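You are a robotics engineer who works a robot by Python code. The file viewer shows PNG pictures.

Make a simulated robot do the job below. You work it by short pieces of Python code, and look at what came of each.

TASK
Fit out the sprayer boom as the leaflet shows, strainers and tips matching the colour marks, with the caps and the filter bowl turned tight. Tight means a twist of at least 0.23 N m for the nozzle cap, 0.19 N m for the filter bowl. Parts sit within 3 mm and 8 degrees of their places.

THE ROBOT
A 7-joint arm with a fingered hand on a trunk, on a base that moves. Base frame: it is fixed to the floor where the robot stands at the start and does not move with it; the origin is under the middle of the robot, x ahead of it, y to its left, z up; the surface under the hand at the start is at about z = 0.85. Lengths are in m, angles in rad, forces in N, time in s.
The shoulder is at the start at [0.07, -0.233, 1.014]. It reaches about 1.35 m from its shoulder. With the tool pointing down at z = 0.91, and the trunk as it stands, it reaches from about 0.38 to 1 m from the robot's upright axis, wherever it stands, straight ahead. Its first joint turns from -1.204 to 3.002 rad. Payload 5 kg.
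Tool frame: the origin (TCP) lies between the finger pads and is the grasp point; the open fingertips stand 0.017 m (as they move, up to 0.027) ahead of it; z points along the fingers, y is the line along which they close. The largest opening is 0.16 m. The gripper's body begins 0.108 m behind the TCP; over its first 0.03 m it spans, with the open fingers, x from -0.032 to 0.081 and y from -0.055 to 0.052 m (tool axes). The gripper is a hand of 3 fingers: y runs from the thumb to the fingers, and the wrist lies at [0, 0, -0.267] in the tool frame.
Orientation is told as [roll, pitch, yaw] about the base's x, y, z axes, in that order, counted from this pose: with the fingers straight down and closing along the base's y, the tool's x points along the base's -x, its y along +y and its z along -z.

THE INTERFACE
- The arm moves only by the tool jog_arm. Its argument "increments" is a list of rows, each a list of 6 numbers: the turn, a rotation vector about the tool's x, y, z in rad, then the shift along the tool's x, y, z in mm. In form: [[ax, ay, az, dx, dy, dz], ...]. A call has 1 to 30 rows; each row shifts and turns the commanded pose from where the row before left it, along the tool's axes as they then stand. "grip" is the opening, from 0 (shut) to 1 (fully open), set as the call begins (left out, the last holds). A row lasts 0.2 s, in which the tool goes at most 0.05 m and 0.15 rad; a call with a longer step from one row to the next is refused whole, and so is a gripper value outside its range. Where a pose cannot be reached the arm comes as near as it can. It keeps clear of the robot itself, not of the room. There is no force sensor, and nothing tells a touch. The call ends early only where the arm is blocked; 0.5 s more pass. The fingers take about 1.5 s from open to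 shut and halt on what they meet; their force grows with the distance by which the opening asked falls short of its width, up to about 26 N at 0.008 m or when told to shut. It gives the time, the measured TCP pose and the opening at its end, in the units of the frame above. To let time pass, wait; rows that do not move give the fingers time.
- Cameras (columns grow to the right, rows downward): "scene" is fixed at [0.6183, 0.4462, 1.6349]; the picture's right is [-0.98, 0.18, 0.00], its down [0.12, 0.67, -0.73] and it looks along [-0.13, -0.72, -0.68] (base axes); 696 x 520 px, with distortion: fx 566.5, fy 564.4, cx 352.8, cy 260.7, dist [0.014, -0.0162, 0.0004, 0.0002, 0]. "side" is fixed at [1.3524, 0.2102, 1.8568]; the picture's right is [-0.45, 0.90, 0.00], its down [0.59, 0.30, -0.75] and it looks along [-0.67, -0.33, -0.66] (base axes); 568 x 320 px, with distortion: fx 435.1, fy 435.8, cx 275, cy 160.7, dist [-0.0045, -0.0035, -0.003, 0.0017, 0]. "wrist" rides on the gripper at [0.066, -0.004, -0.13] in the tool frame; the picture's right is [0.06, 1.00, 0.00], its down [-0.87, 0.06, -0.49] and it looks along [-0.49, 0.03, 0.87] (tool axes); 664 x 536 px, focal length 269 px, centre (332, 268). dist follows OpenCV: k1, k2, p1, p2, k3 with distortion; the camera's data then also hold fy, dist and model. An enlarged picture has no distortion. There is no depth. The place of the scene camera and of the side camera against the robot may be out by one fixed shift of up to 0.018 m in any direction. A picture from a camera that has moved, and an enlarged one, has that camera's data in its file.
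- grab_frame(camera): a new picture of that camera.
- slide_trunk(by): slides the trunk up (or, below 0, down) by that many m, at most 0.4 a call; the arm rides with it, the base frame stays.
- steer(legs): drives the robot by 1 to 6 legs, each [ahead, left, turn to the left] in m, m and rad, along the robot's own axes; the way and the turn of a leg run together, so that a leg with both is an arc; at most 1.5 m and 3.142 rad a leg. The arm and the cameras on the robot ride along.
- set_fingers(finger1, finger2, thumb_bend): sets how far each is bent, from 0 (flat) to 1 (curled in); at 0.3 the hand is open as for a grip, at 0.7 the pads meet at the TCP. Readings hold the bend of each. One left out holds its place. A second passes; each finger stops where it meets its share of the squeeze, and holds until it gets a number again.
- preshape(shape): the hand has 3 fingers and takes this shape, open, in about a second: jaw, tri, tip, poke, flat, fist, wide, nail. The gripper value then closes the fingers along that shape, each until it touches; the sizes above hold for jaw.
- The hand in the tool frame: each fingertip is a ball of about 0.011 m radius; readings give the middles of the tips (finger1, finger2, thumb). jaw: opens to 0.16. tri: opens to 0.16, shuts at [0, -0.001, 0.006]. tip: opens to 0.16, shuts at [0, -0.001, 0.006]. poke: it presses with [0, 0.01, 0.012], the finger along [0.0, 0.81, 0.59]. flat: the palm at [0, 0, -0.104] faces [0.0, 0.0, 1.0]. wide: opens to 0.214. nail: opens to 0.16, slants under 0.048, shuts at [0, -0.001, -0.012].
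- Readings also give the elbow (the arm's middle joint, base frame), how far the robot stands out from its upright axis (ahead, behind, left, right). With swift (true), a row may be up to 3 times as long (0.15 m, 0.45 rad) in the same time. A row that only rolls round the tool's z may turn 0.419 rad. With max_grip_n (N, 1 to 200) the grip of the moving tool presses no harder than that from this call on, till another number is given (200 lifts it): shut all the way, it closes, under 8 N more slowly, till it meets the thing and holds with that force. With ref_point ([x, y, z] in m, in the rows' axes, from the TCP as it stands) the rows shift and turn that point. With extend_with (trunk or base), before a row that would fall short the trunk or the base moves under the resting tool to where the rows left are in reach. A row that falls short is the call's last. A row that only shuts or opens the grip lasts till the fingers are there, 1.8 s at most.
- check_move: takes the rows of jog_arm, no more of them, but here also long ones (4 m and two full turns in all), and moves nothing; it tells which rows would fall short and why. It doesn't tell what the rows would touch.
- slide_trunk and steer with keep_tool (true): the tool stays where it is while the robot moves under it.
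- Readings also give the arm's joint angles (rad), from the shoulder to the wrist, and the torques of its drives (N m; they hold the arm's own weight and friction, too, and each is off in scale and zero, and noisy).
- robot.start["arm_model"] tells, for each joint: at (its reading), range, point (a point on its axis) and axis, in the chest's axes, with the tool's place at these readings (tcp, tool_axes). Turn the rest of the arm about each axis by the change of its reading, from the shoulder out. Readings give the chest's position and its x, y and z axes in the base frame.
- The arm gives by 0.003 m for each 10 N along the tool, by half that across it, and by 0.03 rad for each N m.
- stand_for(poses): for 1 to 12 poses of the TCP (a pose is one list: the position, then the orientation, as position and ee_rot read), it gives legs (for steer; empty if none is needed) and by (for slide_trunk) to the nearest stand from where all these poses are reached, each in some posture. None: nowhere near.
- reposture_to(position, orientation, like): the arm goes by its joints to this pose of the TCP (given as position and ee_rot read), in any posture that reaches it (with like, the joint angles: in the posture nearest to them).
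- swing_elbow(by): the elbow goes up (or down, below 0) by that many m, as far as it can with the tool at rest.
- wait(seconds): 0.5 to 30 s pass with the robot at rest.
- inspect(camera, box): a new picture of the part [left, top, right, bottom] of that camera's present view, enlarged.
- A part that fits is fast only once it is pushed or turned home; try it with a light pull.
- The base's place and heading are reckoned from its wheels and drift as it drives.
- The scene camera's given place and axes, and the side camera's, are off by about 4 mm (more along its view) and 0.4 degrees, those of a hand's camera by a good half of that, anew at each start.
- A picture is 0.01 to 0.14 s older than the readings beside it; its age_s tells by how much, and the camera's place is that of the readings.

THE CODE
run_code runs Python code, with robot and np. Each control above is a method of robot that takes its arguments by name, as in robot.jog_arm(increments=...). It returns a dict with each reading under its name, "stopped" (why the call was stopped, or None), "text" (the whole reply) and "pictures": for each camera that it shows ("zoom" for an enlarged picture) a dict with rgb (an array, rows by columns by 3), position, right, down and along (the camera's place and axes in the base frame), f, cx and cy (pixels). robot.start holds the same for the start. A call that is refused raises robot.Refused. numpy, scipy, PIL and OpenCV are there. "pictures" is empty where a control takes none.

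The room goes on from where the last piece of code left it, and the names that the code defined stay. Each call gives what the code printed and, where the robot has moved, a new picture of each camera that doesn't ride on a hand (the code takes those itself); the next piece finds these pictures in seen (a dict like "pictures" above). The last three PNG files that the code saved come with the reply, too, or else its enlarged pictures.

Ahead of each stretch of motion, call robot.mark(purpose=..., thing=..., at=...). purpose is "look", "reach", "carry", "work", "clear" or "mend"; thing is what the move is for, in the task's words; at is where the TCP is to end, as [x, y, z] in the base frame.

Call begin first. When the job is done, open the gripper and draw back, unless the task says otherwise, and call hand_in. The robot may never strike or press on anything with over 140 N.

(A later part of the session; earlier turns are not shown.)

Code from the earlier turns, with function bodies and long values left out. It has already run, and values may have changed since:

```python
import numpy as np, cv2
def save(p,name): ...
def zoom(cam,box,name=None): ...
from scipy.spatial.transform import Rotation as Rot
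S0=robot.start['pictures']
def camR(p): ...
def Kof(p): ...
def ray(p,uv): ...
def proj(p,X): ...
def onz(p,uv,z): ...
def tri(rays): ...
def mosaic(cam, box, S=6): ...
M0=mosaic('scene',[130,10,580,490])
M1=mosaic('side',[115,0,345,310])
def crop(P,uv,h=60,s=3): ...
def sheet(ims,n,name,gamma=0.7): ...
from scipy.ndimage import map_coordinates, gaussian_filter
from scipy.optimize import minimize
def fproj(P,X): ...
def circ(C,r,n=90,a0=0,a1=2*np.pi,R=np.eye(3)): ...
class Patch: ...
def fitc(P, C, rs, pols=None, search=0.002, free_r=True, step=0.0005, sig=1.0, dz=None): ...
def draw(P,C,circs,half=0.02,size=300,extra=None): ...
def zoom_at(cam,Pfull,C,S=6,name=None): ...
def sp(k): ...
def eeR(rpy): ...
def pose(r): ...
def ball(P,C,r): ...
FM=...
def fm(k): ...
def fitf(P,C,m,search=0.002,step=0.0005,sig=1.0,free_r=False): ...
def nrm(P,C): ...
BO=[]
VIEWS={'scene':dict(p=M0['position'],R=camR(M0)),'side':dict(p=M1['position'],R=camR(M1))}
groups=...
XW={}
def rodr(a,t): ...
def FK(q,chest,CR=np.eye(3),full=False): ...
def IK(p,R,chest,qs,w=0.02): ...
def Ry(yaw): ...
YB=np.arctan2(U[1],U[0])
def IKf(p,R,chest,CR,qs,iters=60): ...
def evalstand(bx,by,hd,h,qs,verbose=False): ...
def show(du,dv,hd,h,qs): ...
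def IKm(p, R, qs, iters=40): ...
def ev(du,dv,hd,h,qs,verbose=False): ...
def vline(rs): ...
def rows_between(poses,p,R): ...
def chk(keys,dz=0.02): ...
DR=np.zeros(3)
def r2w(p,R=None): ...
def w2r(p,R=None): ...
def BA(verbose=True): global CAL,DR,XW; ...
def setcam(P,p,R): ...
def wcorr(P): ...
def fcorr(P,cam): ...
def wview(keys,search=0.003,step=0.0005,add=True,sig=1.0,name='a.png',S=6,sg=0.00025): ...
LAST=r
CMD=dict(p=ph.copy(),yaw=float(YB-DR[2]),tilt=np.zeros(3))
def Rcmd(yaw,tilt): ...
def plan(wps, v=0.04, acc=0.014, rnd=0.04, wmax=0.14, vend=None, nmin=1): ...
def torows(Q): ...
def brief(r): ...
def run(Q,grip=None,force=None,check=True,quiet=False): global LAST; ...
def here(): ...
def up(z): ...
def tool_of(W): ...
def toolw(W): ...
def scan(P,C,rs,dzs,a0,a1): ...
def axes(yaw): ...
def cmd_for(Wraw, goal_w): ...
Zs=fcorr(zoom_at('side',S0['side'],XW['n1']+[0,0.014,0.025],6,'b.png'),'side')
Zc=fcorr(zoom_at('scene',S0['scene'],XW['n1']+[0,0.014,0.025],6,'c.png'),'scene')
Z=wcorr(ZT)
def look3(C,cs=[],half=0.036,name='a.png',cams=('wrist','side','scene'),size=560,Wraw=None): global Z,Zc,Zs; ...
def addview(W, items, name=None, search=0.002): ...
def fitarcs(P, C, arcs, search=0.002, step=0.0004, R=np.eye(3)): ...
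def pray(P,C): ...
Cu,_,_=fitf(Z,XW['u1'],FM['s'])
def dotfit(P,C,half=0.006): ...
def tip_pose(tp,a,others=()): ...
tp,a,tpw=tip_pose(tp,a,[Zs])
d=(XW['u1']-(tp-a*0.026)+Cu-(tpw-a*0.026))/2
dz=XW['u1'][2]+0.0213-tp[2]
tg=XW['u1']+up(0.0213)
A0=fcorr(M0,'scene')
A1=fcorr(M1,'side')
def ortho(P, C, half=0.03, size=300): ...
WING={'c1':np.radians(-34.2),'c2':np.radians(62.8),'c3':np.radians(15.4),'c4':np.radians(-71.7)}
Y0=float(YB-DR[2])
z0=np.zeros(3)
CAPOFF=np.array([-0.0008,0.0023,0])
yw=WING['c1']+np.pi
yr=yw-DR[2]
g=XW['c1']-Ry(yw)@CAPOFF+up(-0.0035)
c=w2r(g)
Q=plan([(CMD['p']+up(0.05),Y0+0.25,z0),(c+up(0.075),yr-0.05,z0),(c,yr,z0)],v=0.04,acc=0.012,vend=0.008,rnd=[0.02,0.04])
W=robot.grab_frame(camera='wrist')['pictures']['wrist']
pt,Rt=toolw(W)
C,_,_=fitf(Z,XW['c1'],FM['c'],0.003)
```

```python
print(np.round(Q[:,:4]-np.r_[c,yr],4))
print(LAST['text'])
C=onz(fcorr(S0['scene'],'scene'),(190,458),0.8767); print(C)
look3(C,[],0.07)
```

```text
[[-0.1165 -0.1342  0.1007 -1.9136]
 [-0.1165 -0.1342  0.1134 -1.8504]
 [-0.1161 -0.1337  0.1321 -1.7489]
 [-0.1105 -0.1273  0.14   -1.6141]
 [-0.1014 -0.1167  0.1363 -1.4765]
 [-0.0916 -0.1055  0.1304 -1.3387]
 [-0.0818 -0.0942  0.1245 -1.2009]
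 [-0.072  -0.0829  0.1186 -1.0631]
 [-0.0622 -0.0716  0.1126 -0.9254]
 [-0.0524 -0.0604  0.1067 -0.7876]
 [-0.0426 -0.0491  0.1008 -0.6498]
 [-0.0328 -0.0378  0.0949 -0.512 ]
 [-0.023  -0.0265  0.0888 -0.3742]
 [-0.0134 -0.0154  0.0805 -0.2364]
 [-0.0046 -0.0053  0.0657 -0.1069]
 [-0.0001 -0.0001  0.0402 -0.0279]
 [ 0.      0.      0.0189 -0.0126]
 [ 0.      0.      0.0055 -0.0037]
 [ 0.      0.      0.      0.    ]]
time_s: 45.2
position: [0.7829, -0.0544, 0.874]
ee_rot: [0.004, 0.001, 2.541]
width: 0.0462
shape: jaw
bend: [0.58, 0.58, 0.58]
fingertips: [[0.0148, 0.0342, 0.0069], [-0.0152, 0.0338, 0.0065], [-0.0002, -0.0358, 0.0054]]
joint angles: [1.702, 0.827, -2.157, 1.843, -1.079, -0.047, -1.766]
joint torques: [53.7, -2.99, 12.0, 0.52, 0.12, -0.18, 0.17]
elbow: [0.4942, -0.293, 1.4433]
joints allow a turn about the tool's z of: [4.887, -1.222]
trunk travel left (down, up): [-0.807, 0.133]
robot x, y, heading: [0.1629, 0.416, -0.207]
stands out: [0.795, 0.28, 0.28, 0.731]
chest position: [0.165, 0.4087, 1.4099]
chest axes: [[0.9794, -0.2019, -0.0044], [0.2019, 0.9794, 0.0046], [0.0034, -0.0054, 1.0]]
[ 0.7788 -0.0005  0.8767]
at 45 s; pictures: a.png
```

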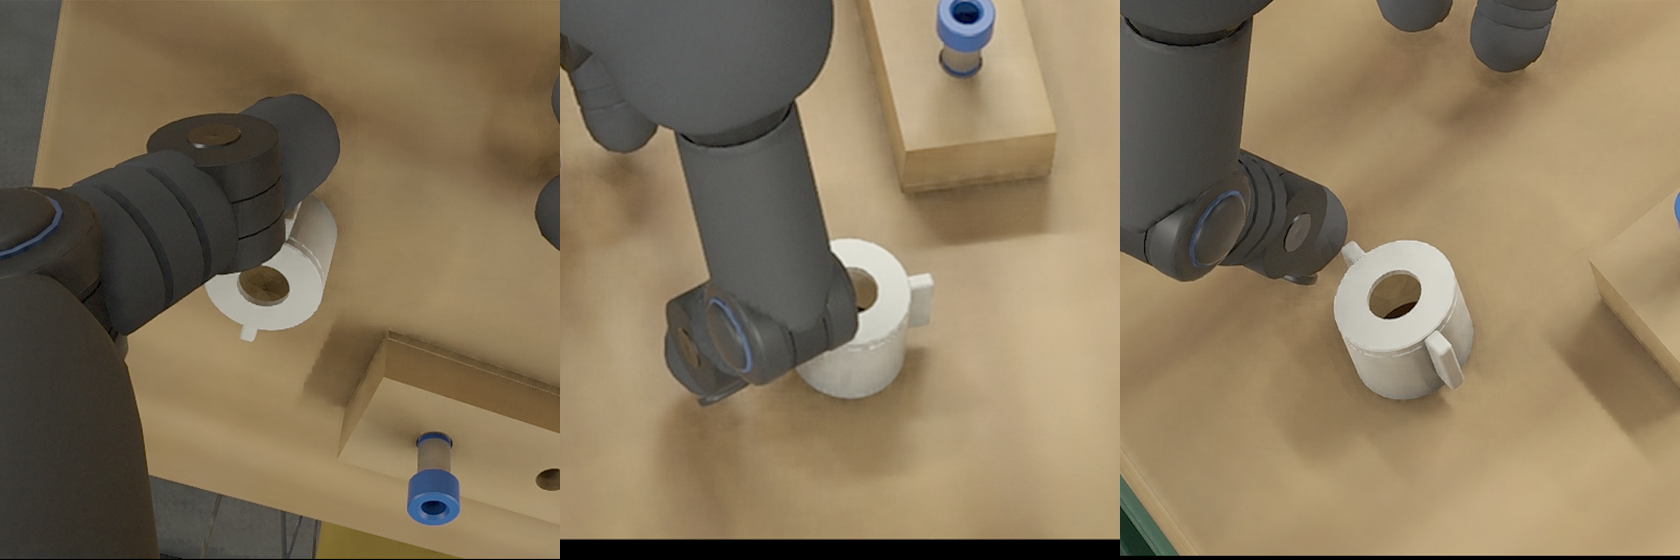

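```python
BO=[o if o[1]!='c1' else (o[0],'c0',o[2],o[3]) for o in BO]; XW['c0']=XW['c1'].copy(); groups[5][0]='c0'
Ca,_,_=fitf(Zc,C,FM['c'],0.004); Cb,_,_=fitf(Z,Ca,FM['c'],0.003); print(Ca,Cb)
XW['c1']=Ca
sheet([ortho(P,Ca-up(0.002),0.04,500) for P in (Zc,Z,Zs)],3,'a.png',1.0)
```

```text
[0.7801 0.0031 0.8767] [0.7795 0.0043 0.8767]
at 45 s; pictures: a.png
```

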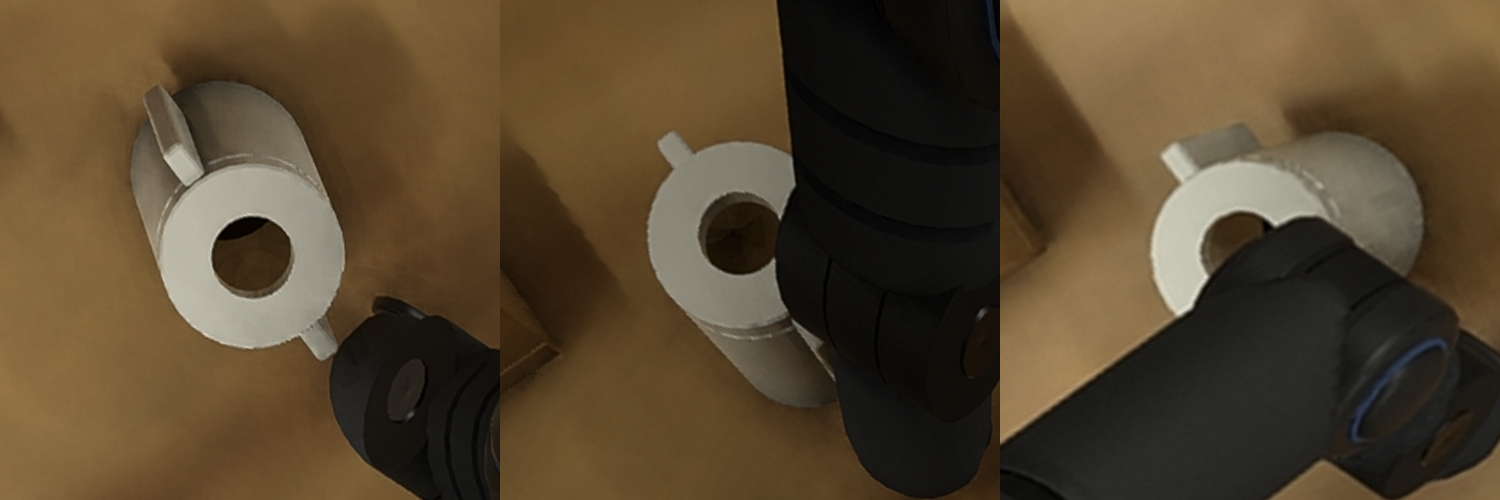

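```python
cor=onz(Zc,fproj(Zc,C)[0]+(np.array([1591-1120,262])-280)*(0.07*Zc['f']/np.dot(C-Zc['position'],Zc['along']))/280,0.8705); 
yw=np.radians(139); yr=yw-DR[2]
XW['c1']=(Ca+Cb)/2
g=XW['c1']-Ry(yw)@CAPOFF+up(-0.0035); c=w2r(g); print('rack corner in tool',Ry(yw).T@(cor-g))
robot.mark(purpose='mend',thing='nozzle cap',at=list(map(float,c)))
Q=plan([(CMD['p']+up(0.05),CMD['yaw'],z0),(c+up(0.05),yr,z0),(c+up(0.03),yr,z0)],v=0.025,acc=0.009,rnd=[0.02,0.018]); print(len(Q))
run(Q)
W=robot.grab_frame(camera='wrist')['pictures']['wrist']; pt,Rt=toolw(W); print(pt-g,Rt[:,2])
look3(XW['c1']-up(0.008),[(XW['c1'],.0147),(XW['c1'],.0065)],0.055)
C,_,_=fitf(Z,XW['c1'],FM['c'],0.003); print('cap in tool',Rt.T@(C-pt),(C-XW['c1']))
```

```text
rack corner in tool [-0.0336  0.0365  0.0027]
7
t 46.9 stop None err [-1.1  1.5  0.2] rot [0.001, -0.004, 2.427] w 0.046 bend [0.58, 0.58, 0.58] 
   tips [[0.0148, 0.0342, 0.0069], [-0.0152, 0.0338, 0.0065], [-0.0002, -0.0358, 0.0054]] 
   q [1.721, 0.778, -2.11, 1.92, -1.129, -0.045, -1.527] tq [54.2, -1.96, 12.86, 0.87, 0.09, -0.06, 0.14] trunk [-0.801, 0.139]
    ["joints allow a turn about the tool's z of: [4.538, -1.571]"]
[ 0.0007 -0.0001  0.0308] [-0.0028  0.0006 -1.    ]
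cap in tool [-0.001   0.0019  0.0273] [0.0007 0.0003 0.    ]
at 47 s; pictures: scene, side, a.png
```

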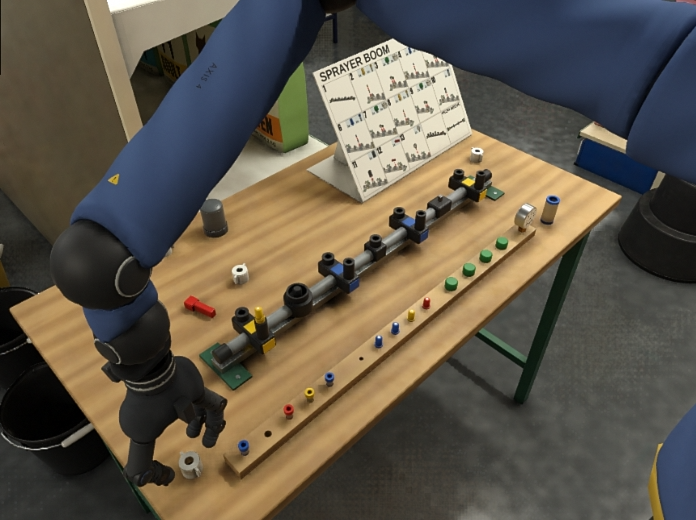

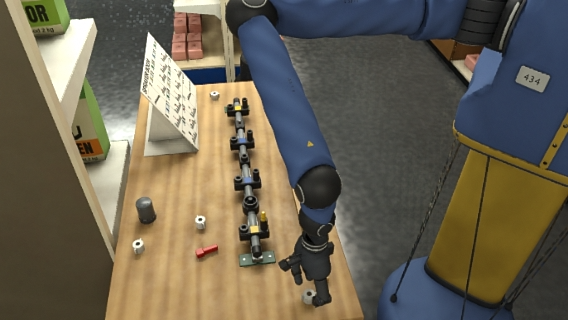

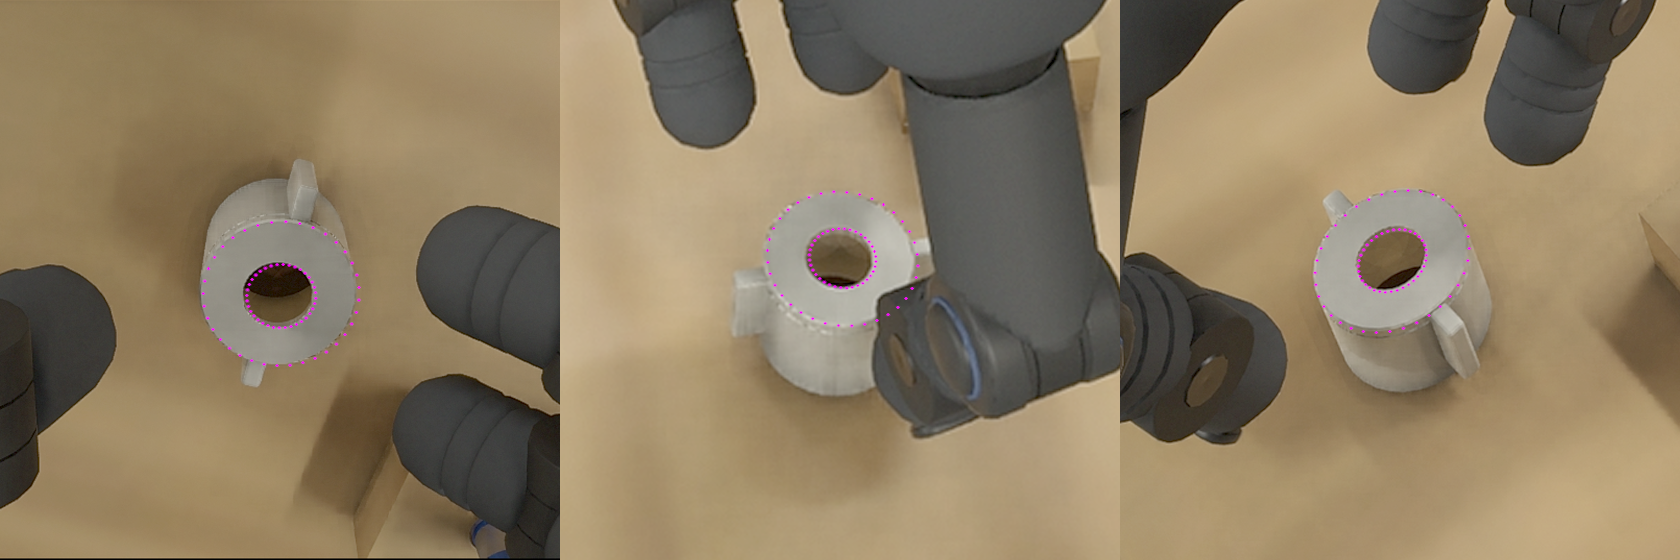

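```python
Ca,_,_=fitf(Zc,XW['c1'],FM['c'],0.002); BO.append(('scene','c1',nrm(Zc,Ca),0.00025))
Cb,_,_=fitf(Zs,XW['c1'],FM['c'],0.002); BO.append(('side','c1',nrm(Zs,Cb),0.0003))
groups[5].append('c1'); addview(W,['c1'])
robot.mark(purpose='reach',thing='nozzle cap',at=list(map(float,c)))
run(plan([(CMD['p']-up(0.0305),yr)],v=0.014,acc=0.008))
run(here(),grip=0,force=20)
BA()
W=robot.grab_frame(camera='wrist')['pictures']['wrist']; pt,Rt=toolw(W); print(pt-g,Rt[:,2])
look3(XW['c1']-up(0.008),[(XW['c1'],.0147),(XW['c1'],.0065)],0.04)
C,_,_=fitf(Z,XW['c1'],FM['c'],0.003); print('cap in tool',Rt.T@(C-pt),(C-XW['c1']))
```

```text
c1 [-0.73 -0.14  0.  ] 2.01
t 48.0 stop None err [-0.4 -0.5 -0.1] rot [0.003, -0.004, 2.428] w 0.0461 bend [0.58, 0.58, 0.58] 
   tips [[0.0148, 0.0342, 0.0069], [-0.0152, 0.0338, 0.0065], [-0.0002, -0.0358, 0.0054]] 
   q [1.676, 0.768, -2.117, 1.89, -1.1, -0.075, -1.546] tq [54.23, -0.1, 12.6, 1.22, 0.15, 0.0, 0.17] trunk [-0.801, 0.139]
    ["joints allow a turn about the tool's z of: [4.538, -1.571]"]
t 49.8 stop None err [-0.5 -0.3  0.3] rot [0.001, -0.002, 2.427] w 0.0186 bend [0.67, 0.64, 0.66] 
   tips [[0.0152, 0.0171, 0.0053], [-0.0149, 0.0219, 0.0062], [-0.0001, -0.0197, 0.0041]] 
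   q [1.676, 0.768, -2.117, 1.892, -1.1, -0.075, -1.546] tq [54.37, -1.19, 12.56, 1.56, 0.09, 0.03, 0.15] trunk [-0.801, 0.139]
    ["joints allow a turn about the tool's z of: [4.538, -1.571]"]
cost 9.4 291 shift [  1.4091 -13.6283   3.0063] hand [-0.5497 -0.4957 -0.6519 -0.0039  1.5462 -0.6027] drift [ 0.0194  2.9835 -1.681 ]
w3 [-0.1499  0.1824 -0.2395  0.2368  0.6307 -0.7001]
w4 [-0.0344  0.1651  0.1284  0.2501 -0.161   0.1839]
w5 [ 0.0906 -0.351   0.0444 -0.4812 -0.345  -0.1914]
w6 [-0.0379 -0.1356 -0.0197 -0.3108  0.0684  0.1273]
[ 0.0005  0.0002 -0.0002] [-0.002   0.0002 -1.    ]
cap in tool [-0.0025  0.0043 -0.0037] [-0.0025  0.0001  0.    ]
at 50 s; pictures: scene, side, a.png
```

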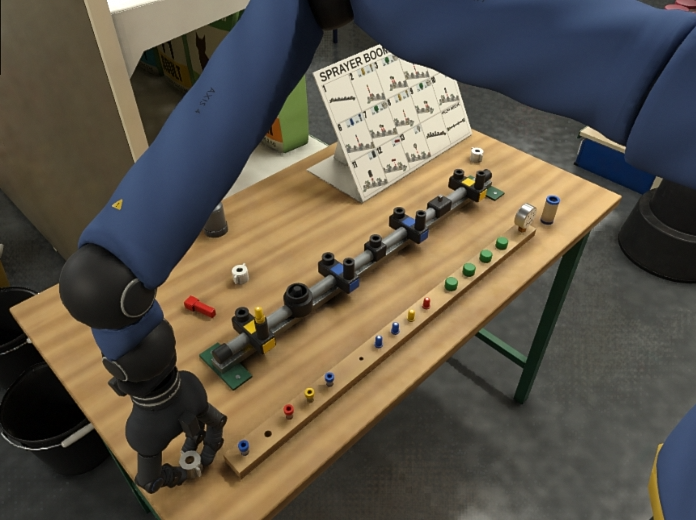

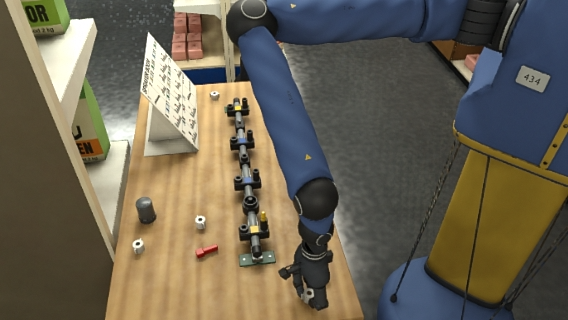

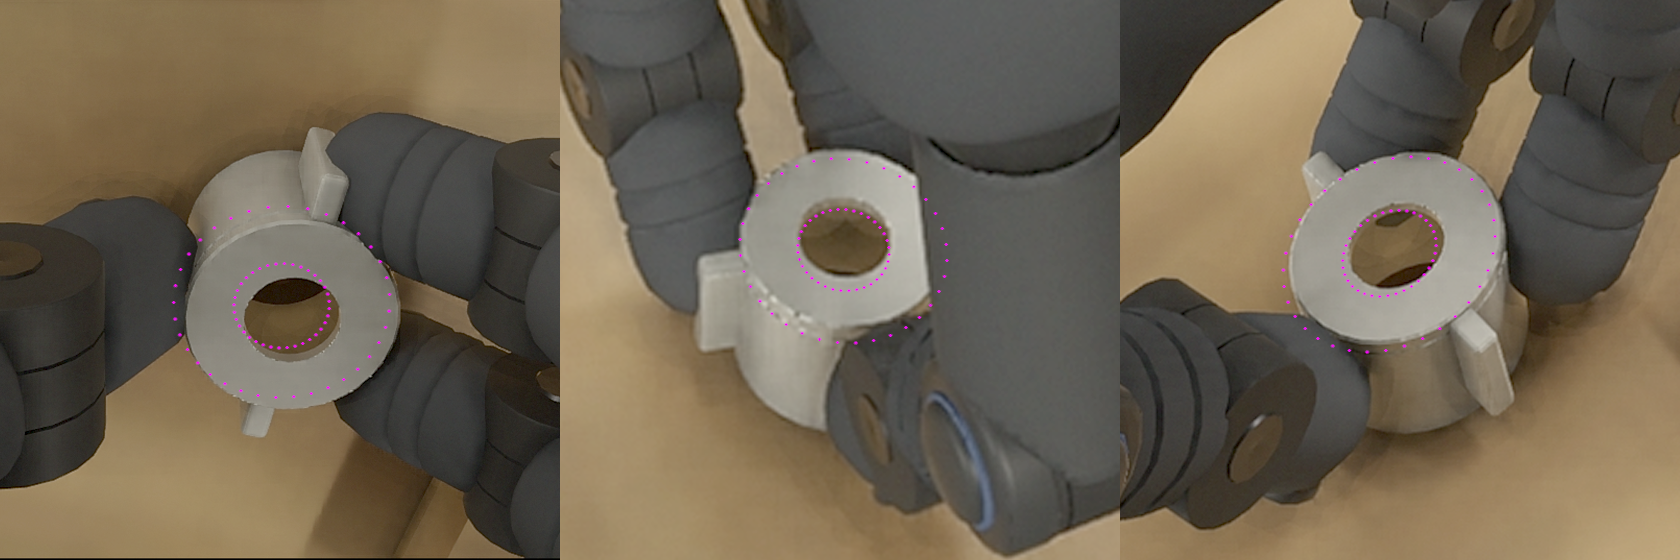

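```python
def Rtilt(t): return Rot.from_rotvec([t[0],t[1],0]).as_matrix()
def posefit(Ps,C,arcs,t0=(0,0),tilt=True,fixz=False):
    # arcs: (r,dz,pol,halfspan) ; halfspan None = full circle, else arc facing the camera
    C=np.array(C,float); h=max(a[0] for a in arcs)+max(abs(a[1]) for a in arcs)+0.008
    x=np.r_[0,0,0,np.array(t0)*30]
    for sig in (3.0,1.2):
        pas=[Patch(P,C,h,sig*(P['f']/np.dot(C-P['position'],P['along'])/4000)**0.7) for P in Ps]
        def f(x):
            R=Rtilt(x[3:]/30 if tilt else t0); c=C+x[:3]/1000*[1,1,0 if fixz else 1]; s=0
            for pa in pas:
                v=pa.P['position']-C; az=np.arctan2(v[1],v[0])
                for r,dz,po,hs in arcs:
                    s+=pa.score(c+R[:,2]*dz,r,po,az-(hs or np.pi),az+(hs or np.pi),R)
            return -s
        o=minimize(f,x,method='Nelder-Mead',options=dict(initial_simplex=np.vstack([x,x+(0.7 if sig>2 else 0.25)*np.eye(5)]),xatol=.01,fatol=1e-4,maxfev=900)); x=o.x
    t=x[3:]/30 if tilt else np.array(t0); return C+x[:3]/1000*[1,1,0 if fixz else 1],Rtilt(t)
def model(C,R,arcs): return [(circ(C+R[:,2]*a[1],a[0],48,R=R),) for a in arcs]
CAPA=[(0.0147,0,0,None),(0.0065,0,1,None),(0.0148,-0.0256,0,1.3)]
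Cc,Rc_=posefit([Z,Zs,Zc],C+up(0.0005),CAPA); print(Cc-XW['c1'],Rc_[:,2],'tool',Rt.T@(Cc-pt),Rt.T@Rc_[:,2])
sheet([draw(P,Cc-up(0.01),model(Cc,Rc_,CAPA),0.032,560) for P in (Z,Zs,Zc)],3,'a.png',0.7)
```

```text
[-0.0014 -0.0002  0.0015] [-0.0318 -0.019   0.9993] tool [-0.0014  0.0039 -0.0052] [-0.0133  0.0364 -0.9993]
at 50 s; pictures: a.png
```

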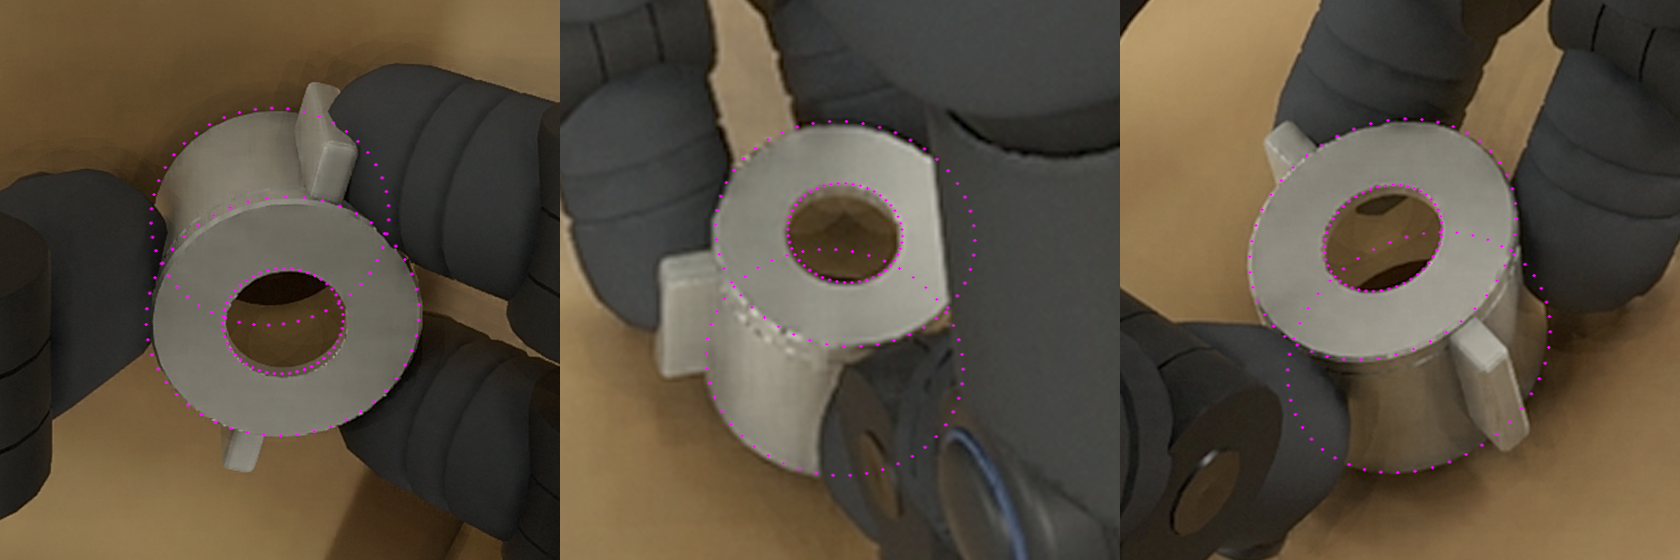

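```python
HELD=dict(o=Rt.T@(Cc-pt),a=Rt.T@Rc_[:,2])
def held_pose(Cw,yaw):
    # command (pos,yaw,tilt) that puts the held part's origin at Cw (table frame), its axis upright; yaw in the robot frame
    a=Ry(yaw)@HELD['a']; t=np.cross(a,[0,0,1.]); n=np.linalg.norm(t); t=t*np.arcsin(n)/n if n>1e-9 else t
    return w2r(Cw)-Rcmd(yaw,t)@HELD['o'],yaw,t
YS=Y0+2.8
hp=held_pose(XW['n1']+up(0.064),YS)
robot.mark(purpose='carry',thing='nozzle cap',at=list(map(float,hp[0]-up(0.048))))
Q=plan([(CMD['p']+up(0.14),CMD['yaw']+0.25,z0),(hp[0]+up(0.012),YS-0.05,hp[2]),hp],v=0.035,acc=0.009,rnd=[0.06,0.02]); print(len(Q))
run(Q)
W=robot.grab_frame(camera='wrist')['pictures']['wrist']; pt,Rt=toolw(W)
def held_now():
    a=Rt@HELD['a']; t=np.cross([0,0,1.],a); return pt+Rt@HELD['o'],t[:2]
Cc,t0=held_now(); print('pred',Cc-XW['n1'],t0)
look3(XW['n1']+up(0.038),[],0.045)
Cc,Rc_=posefit([Z,Zs,Zc],Cc,CAPA,t0); print(Cc-XW['n1'],Rc_[:,2],'tool',Rt.T@(Cc-pt),Rt.T@Rc_[:,2])
sheet([draw(P,XW['n1']+up(0.038),model(Cc,Rc_,CAPA)+[(XW['n1'],.0104),(XW['n1']+up(.029),.0021)],0.045,560) for P in (Z,Zs,Zc)],3,'a.png',0.7)
```

```text
14
t 53.1 stop None err [ 0.  -0.8  1.7] rot [0.041, -0.012, -2.877] w 0.0181 bend [0.67, 0.64, 0.66] 
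   tips [[0.0156, 0.0179, 0.0054], [-0.0149, 0.0219, 0.0062], [-0.0001, -0.0197, 0.0041]] 
   q [2.012, 1.168, -2.243, 2.056, -1.29, -0.009, -2.773] tq [38.19, -18.68, 12.88, -1.06, -0.08, -0.06, 0.07] trunk [-0.801, 0.139]
    ["joints allow a turn about the tool's z of: [5.76, -0.175]"]
pred [ 0.0008 -0.0001  0.0655] [-0.004  -0.0035]
[ 0.0018 -0.0006  0.0641] [0.0042 0.0064 1.    ] tool [-0.0005  0.0045 -0.0038] [-0.0052  0.0362 -0.9994]
at 53 s; pictures: scene, side, a.png
```

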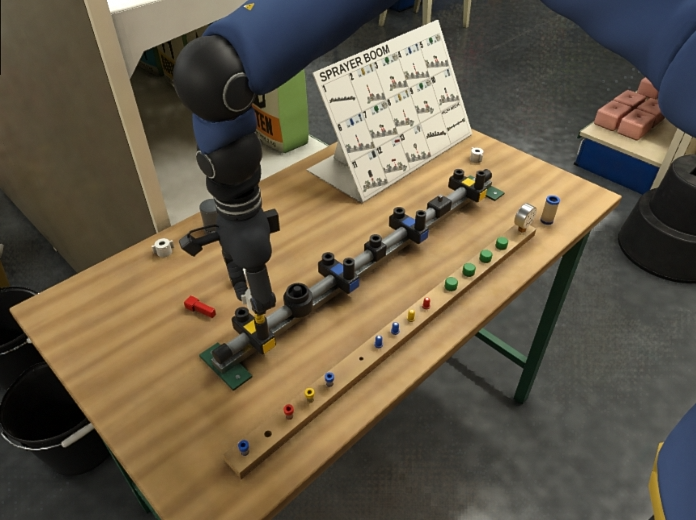

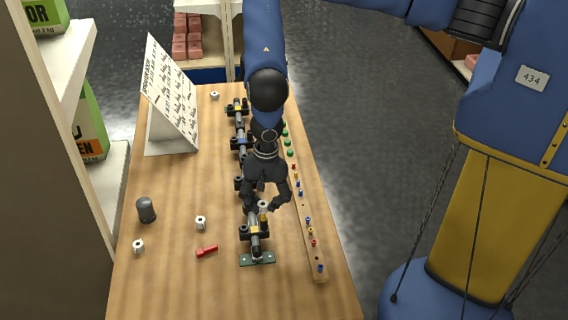

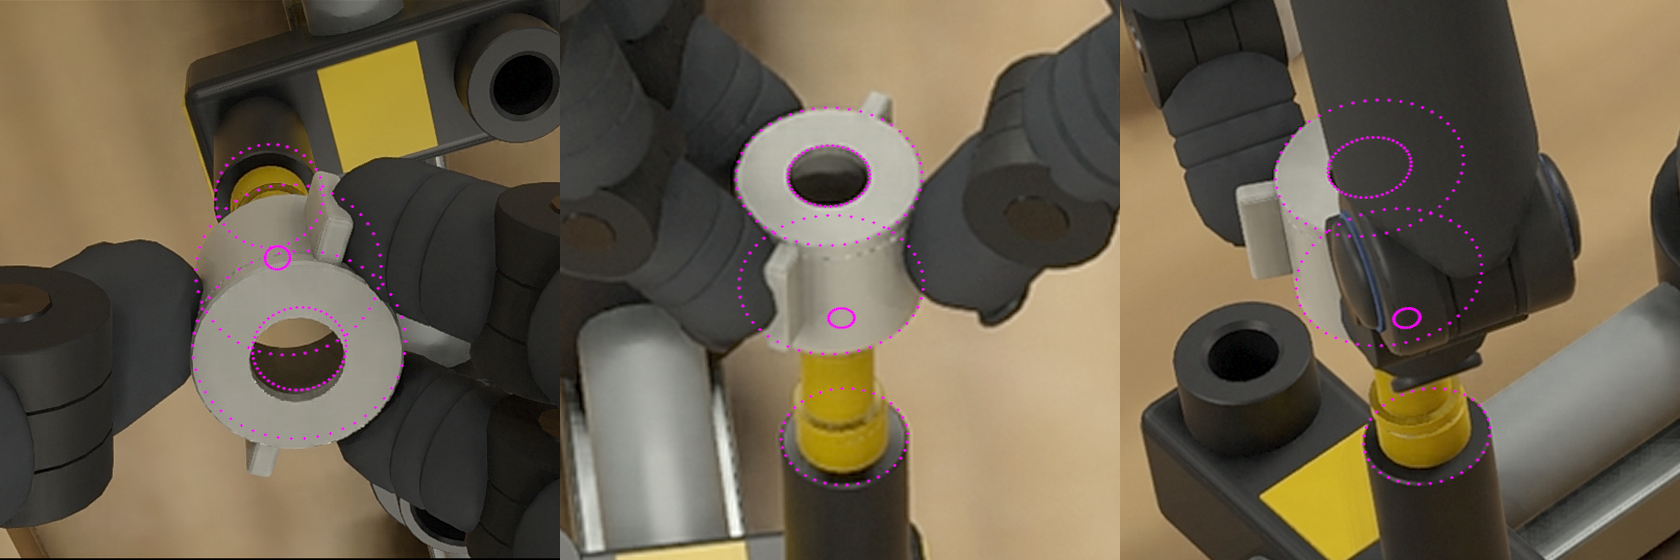

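```python
XW['cH']=Cc.copy()
Cb,_,_=fitf(Zs,Cc,FM['c'],0.002); BO.append(('side','cH',nrm(Zs,Cb),0.0002))
Ca=fitarcs(Zc,Cc,[(0.0147,0,0,-2.6,-1.0),(0.0148,-0.0256,0,-1.6,-0.8)]); BO.append(('scene','cH',nrm(Zc,Ca),0.0005))
addview(W,['p1','cH','s1','s3'] if False else ['p1','cH'],'b.png',0.003)
BA()
pt,Rt=toolw(W); look3(XW['n1']+up(0.038),[],0.045)
n='w%d'%(len(VIEWS)-3); Zb=setcam(Z,*CAL['cams'][n])
Cc,Rc_=posefit([Zb,Zs,Zc],Cc,CAPA,t0); print(Cc-XW['n1'],Rc_[:,2],'tool',Rt.T@(Cc-pt),Rt.T@Rc_[:,2])
sheet([draw(P,XW['n1']+up(0.038),model(Cc,Rc_,CAPA)+[(XW['n1'],.0104),(XW['n1']+up(.029),.0021)],0.045,560) for P in (Zb,Zs,Zc)],3,'a.png',0.7)
print(np.mean([V_['tool'][1].T@(V_['p']-V_['tool'][0]) for n,V_ in VIEWS.items() if 'tool' in V_ and n!='w0'],axis=0))
```

```text
p1 [1.42 0.37 0.  ] 2.63
cH [1.77 0.59 0.  ] 1.8
cost 10.2 305 shift [  1.3395 -13.8218   3.0755] hand [-0.3117 -0.9162 -0.7618  0.2077  1.9987 -0.983 ] drift [ 0.5148  2.9796 -1.1264]
w4 [-0.0537  0.1214  0.1463  0.1188 -0.1525  0.1308]
w5 [ 0.0963 -0.3063  0.0866 -0.3657 -0.4067 -0.2743]
w6 [-0.3732 -0.0922  0.1072 -0.1457  0.9004  0.2717]
w7 [ 0.3896  0.0626 -0.4096  0.3215 -0.4046 -0.1931]
[ 0.0019 -0.0006  0.0641] [0.0054 0.0027 1.    ] tool [-0.001   0.0046 -0.0038] [-0.005   0.04   -0.9992]
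[ 0.0657 -0.0043 -0.1304]
at 53 s; pictures: b.png, a.png
```

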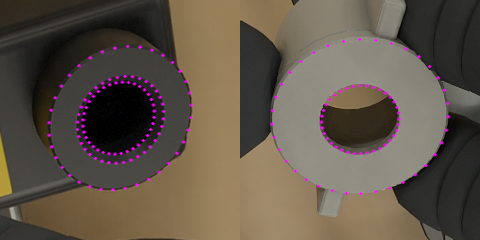

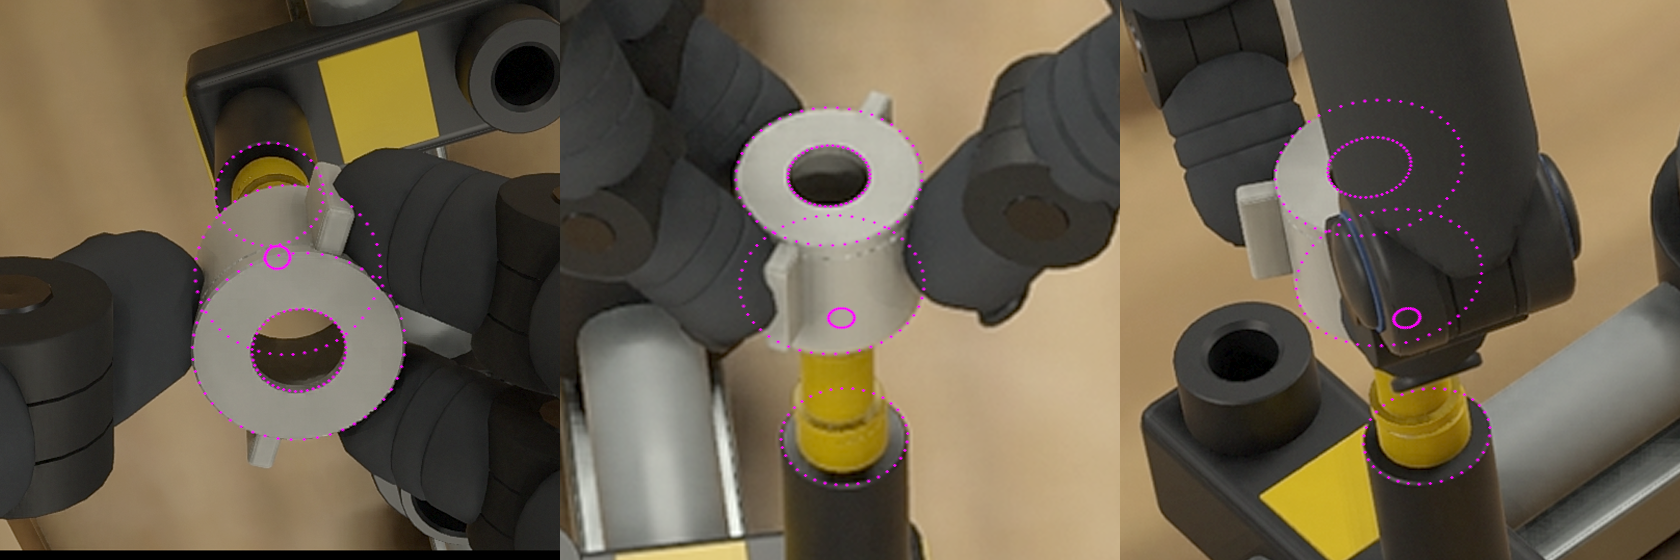

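```python
HELD=dict(o=Rt.T@(Cc-pt),a=Rt.T@Rc_[:,2])
def shift_to(Cmeas,Cgoal): return CMD['p']+(Cgoal-Cmeas)
c=shift_to(Cc,XW['n1']+up(0.033))
Q=plan([(c+up(0.018),YS),(c,YS)],v=0.010,acc=0.006,rnd=0.005); print(len(Q))
run(Q)
def measure(arcs,Cguess,half=0.04,extra=[],t0=(0,0),cams='sc',tilt=True,name='a.png',off=-0.01):
    global W,pt,Rt
    W=robot.grab_frame(camera='wrist')['pictures']['wrist']; pt,Rt=toolw(W)
    look3(Cguess+up(off),[],half,name)
    Ps=[{'w':Z,'s':Zs,'c':Zc}[k] for k in cams]
    C,R=posefit(Ps,Cguess,arcs,t0,tilt)
    sheet([draw(P,Cguess+up(off),model(C,R,arcs)+extra,half,560) for P in (Z,Zs,Zc)],3,name,0.65)
    return C,R
Cc,Rc_=measure(CAPA,XW['n1']+up(0.033),0.036,[(XW['n1'],.0104)]); print(Cc-XW['n1'],Rc_[:,2],'pred',held_now()[0]-XW['n1'])
```

```text
5
t 54.6 stop None err [-1.1  0.6 -0.2] rot [0.039, -0.012, -2.877] w 0.0181 bend [0.67, 0.64, 0.66] 
   tips [[0.0156, 0.0179, 0.0054], [-0.0149, 0.0219, 0.0062], [-0.0001, -0.0197, 0.0041]] 
   q [1.944, 1.162, -2.248, 2.039, -1.237, -0.052, -2.786] tq [39.16, -16.04, 12.82, 0.57, -0.09, -0.13, 0.12] trunk [-0.801, 0.139]
    ["joints allow a turn about the tool's z of: [5.76, -0.175]"]
[-0.0006 -0.0001  0.0316] [0.0073 0.0068 1.    ] pred [-0.      0.0004  0.0303]
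at 55 s; pictures: scene, side, a.png
```

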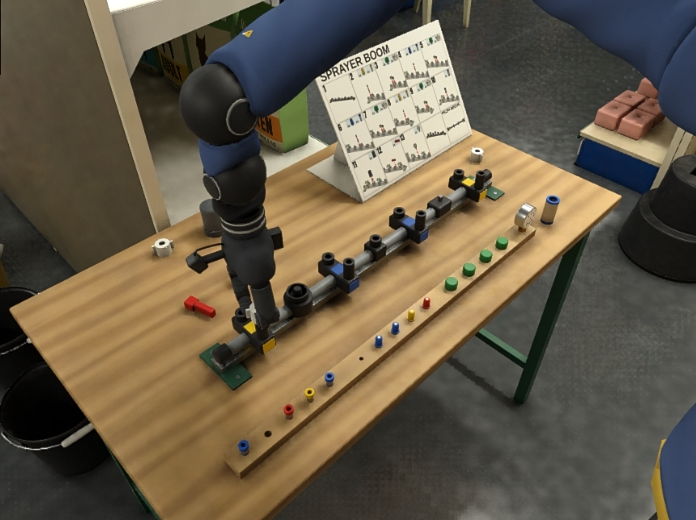

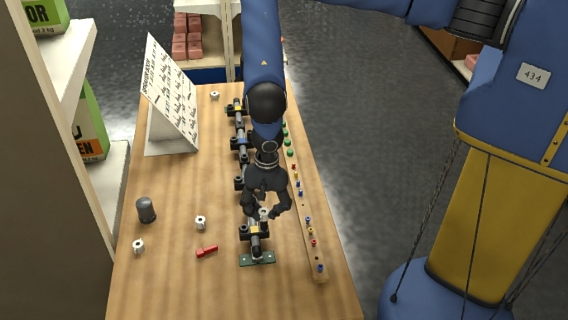

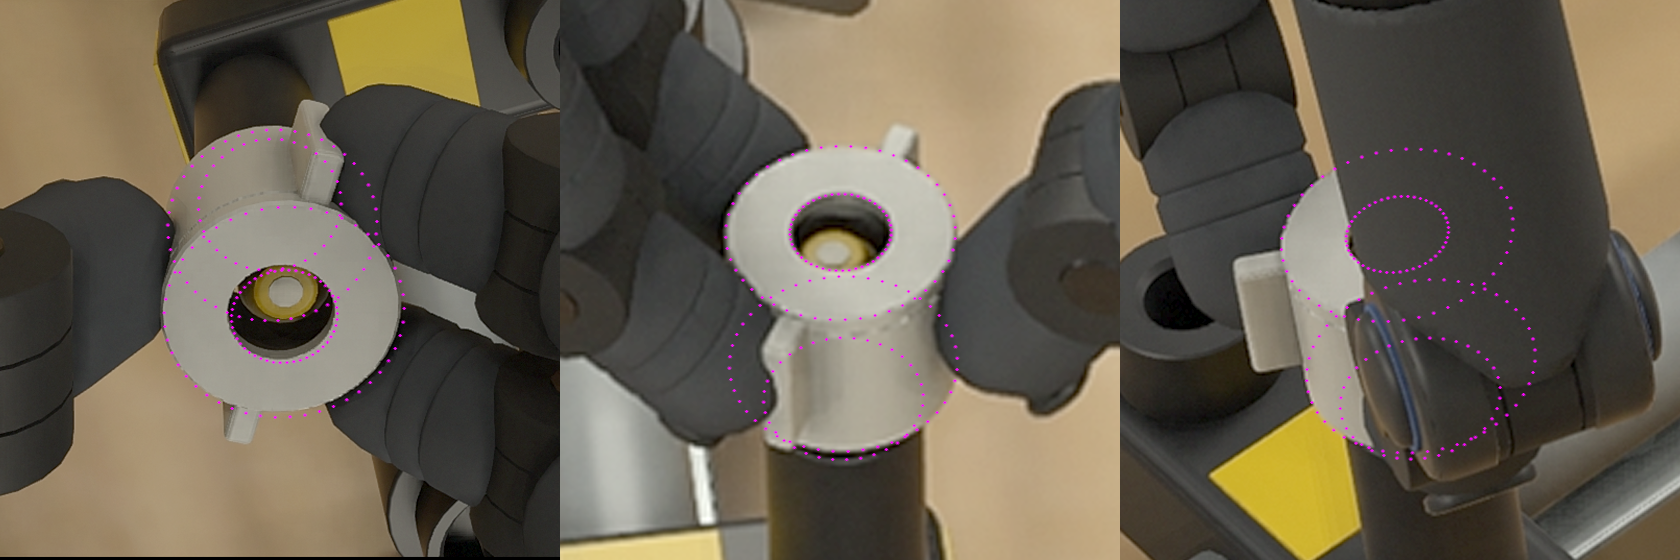

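```python
c=shift_to(Cc,XW['n1']+up(0.0148))+[0.0001,0.0001,0]
Q=plan([(c+up(0.014),YS),(c,YS)],v=0.005,acc=0.004,rnd=0.002); print(len(Q))
run(Q)
Cc,Rc_=measure(CAPA,XW['n1']+up(0.016),0.036,[(XW['n1'],.0104)]); print(Cc-XW['n1'],Rc_[:,2],'pred',held_now()[0]-XW['n1'])
```

```text
5
t 56.0 stop None err [ 0.1 -0.9  1.1] rot [0.035, -0.011, -2.879] w 0.0178 bend [0.67, 0.64, 0.66] 
   tips [[0.0156, 0.0174, 0.0059], [-0.0149, 0.0219, 0.0062], [-0.0001, -0.0197, 0.0041]] 
   q [1.915, 1.155, -2.25, 2.026, -1.213, -0.07, -2.791] tq [39.87, -15.2, 14.08, -1.03, 0.85, -0.46, 0.02] trunk [-0.806, 0.134]
    ["joints allow a turn about the tool's z of: [5.76, -0.175]"]
[ 0.     -0.      0.0157] [-0.0057  0.0012  1.    ] pred [0.0009 0.0003 0.0149]
at 56 s; pictures: scene, side, a.png
```

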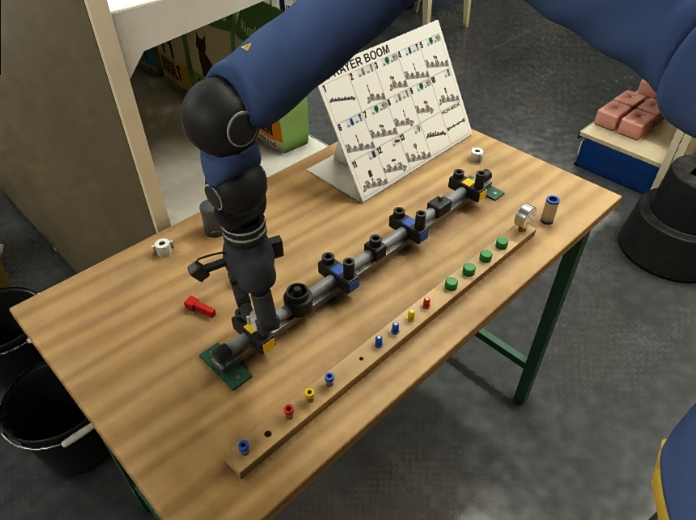

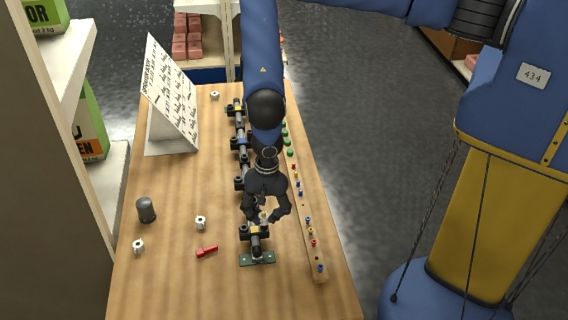

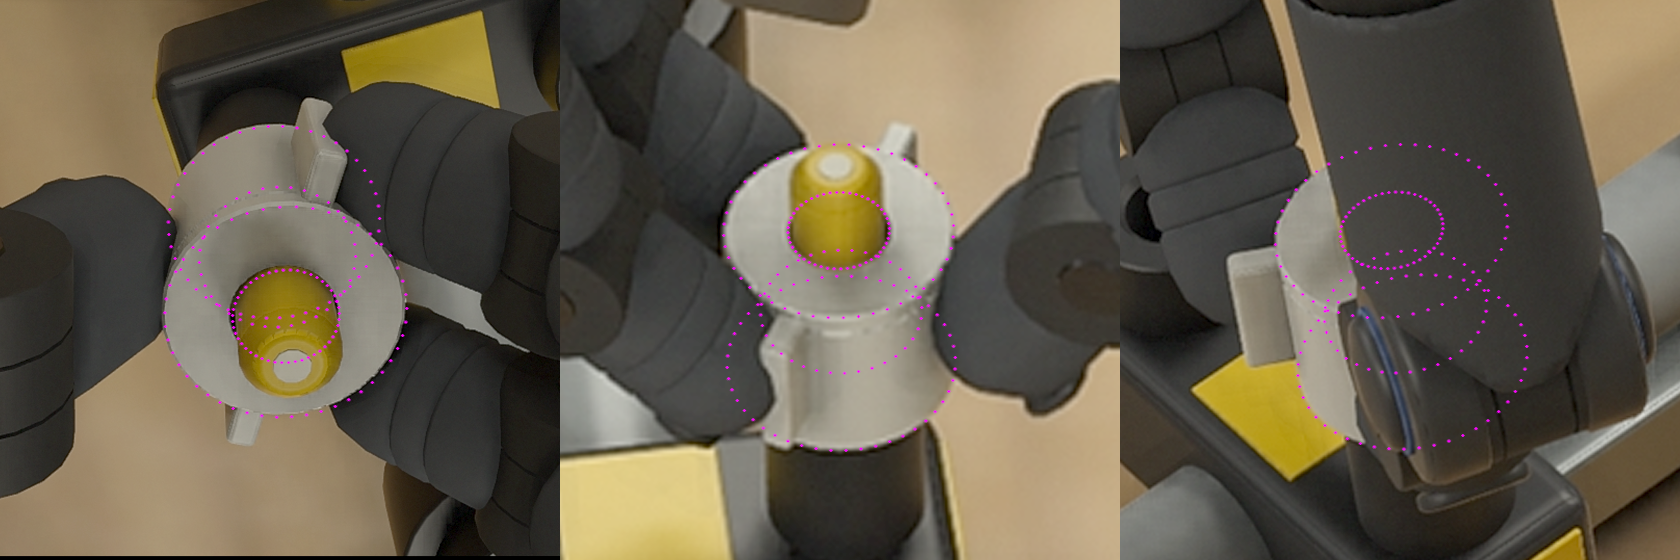

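```python
def screw_path(ang,dz,o,w=0.14,a=0.07):
    n=1
    while True:
        k=np.arange(n); st=np.minimum(np.minimum(a*(k+1),a*(n-k)),w)
        if st.sum()>=abs(ang): break
        n+=1
    s=np.cumsum(st)/st.sum(); p0=CMD['p']; Pax=p0+Rcmd(CMD['yaw'],CMD['tilt'])@o; Q=[]
    for u in s:
        Rz=Rot.from_euler('z',-ang*u).as_matrix()
        Q.append(np.r_[Pax+Rz@(p0-Pax)+up(dz*u),CMD['yaw']-ang*u,Rz@CMD['tilt']])
    return np.array(Q)
def screw(ang,dz,o,**kw):
    try: return run(screw_path(ang,dz,o,0.28,0.1),**kw)
    except robot.Refused as e:
        print('refused',e); return run(screw_path(ang,dz,o,0.145,0.075),**kw)
def wing_angle(P,C):
    # direction of the wings (mod pi) from the brightness on the ring of their top faces
    a=np.radians(np.arange(0,180,0.5)); s=np.zeros(len(a)); g=cv2.GaussianBlur(np.asarray(P['rgb']).min(2).astype(float),(0,0),1.0)
    def val(b,r):
        uv=fproj(P,C+np.c_[r*np.cos(b),r*np.sin(b),np.full(len(b),-0.002)]); return map_coordinates(g,uv.T[::-1],order=1,mode='nearest')
    for r in (0.0175,0.019,0.020):
        for k in (0,np.pi): s+=val(a+k,r)*2-val(a+k+0.16,r)-val(a+k-0.16,r)
    return np.degrees(a[np.argmax(gaussian_filter(s,4,mode='wrap'))])
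def capstate(k):
    global Cc,Rc_
    Cc,Rc_=measure(CAPA,XW[k]+up(0.014),0.036,[(XW[k],.0104)],cams='wsc',tilt=False)
    yw=np.degrees(np.arctan2(-Rt[1,0],-Rt[0,0])); wa=wing_angle(Z,Cc)
    print('cap',np.round((Cc-XW[k])*1000,1),'wing',wa,'side',wing_angle(Zs,Cc),'hand',round(yw,1),'cmd',round(np.degrees(CMD['yaw']+DR[2]),1),'wing-hand',round((wa-yw+90)%180-90,1))
print(wing_angle(Z,Cc),np.degrees(CMD['yaw']))
OC=np.array([-0.0013,0.0042,-0.004])
robot.mark(purpose='work',thing='nozzle cap',at=list(map(float,CMD['p']-up(0.002))))
screw(np.pi,-0.001,OC)
capstate('n1')
```

```text
4.0 195.1610795683312
t 59.4 stop None err [-5.1 -3.5 -0.5] rot [0.039, -0.008, 0.271] w 0.0193 bend [0.73, 0.59, 0.65] 
   tips [[0.0148, 0.0049, 0.0022], [-0.015, 0.032, 0.0078], [0.0006, -0.023, 0.0048]] 
   q [1.813, 1.229, -2.098, 1.986, -1.25, -0.016, 0.253] tq [40.56, -21.51, 17.67, 4.76, 7.34, 1.98, 0.58] trunk [-0.806, 0.134]
    ["joints allow a turn about the tool's z of: [2.793, -3.316]"]
cap [-0.  -0.4 13.3] wing 92.5 side 93.0 hand 15.5 cmd 15.1 wing-hand 77.0
at 59 s; pictures: scene, side, a.png
```

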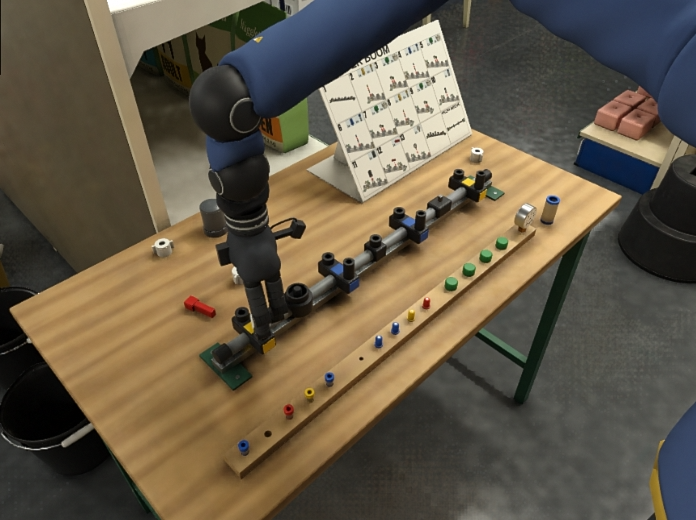

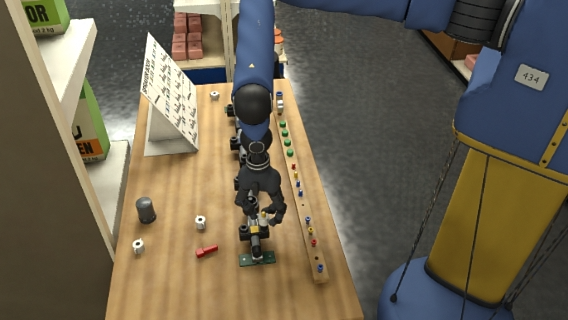

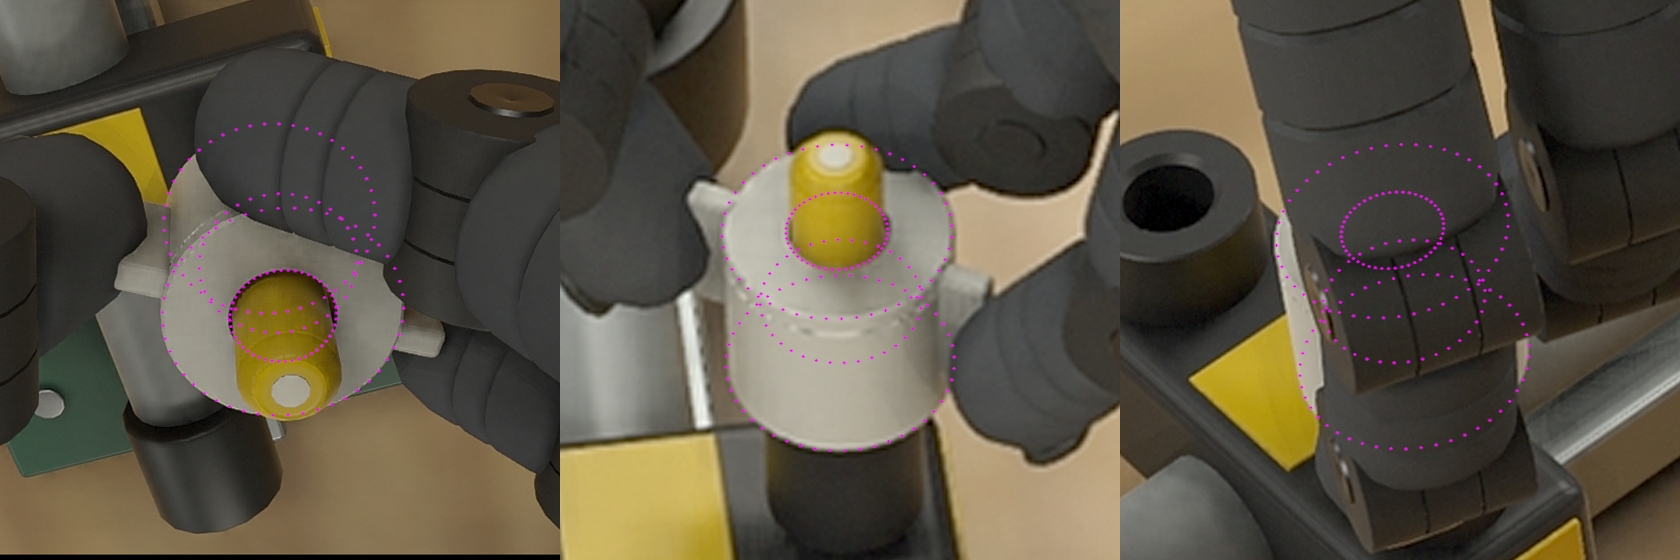

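```python
robot.mark(purpose='clear',thing='nozzle cap',at=list(map(float,CMD['p']+up(0.045))))
run(here(),grip=0.36)
capstate('n1')
```

```text
t 61.0 stop None err [0.3 0.3 0.9] rot [0.039, -0.016, 0.265] w 0.0583 bend [0.55, 0.55, 0.56] 
   tips [[0.0152, 0.0402, 0.0059], [-0.0148, 0.0398, 0.0069], [-0.0002, -0.0405, 0.0045]] 
   q [1.813, 1.229, -2.094, 1.988, -1.244, -0.017, 0.264] tq [37.56, -11.74, 13.02, 0.86, 0.28, 0.26, 0.18] trunk [-0.801, 0.139]
    ["joints allow a turn about the tool's z of: [2.793, -3.316]"]
cap [-0.3 -1.  12.7] wing 93.0 side 92.5 hand 15.1 cmd 15.1 wing-hand 77.9
at 61 s; pictures: scene, side, a.png
```

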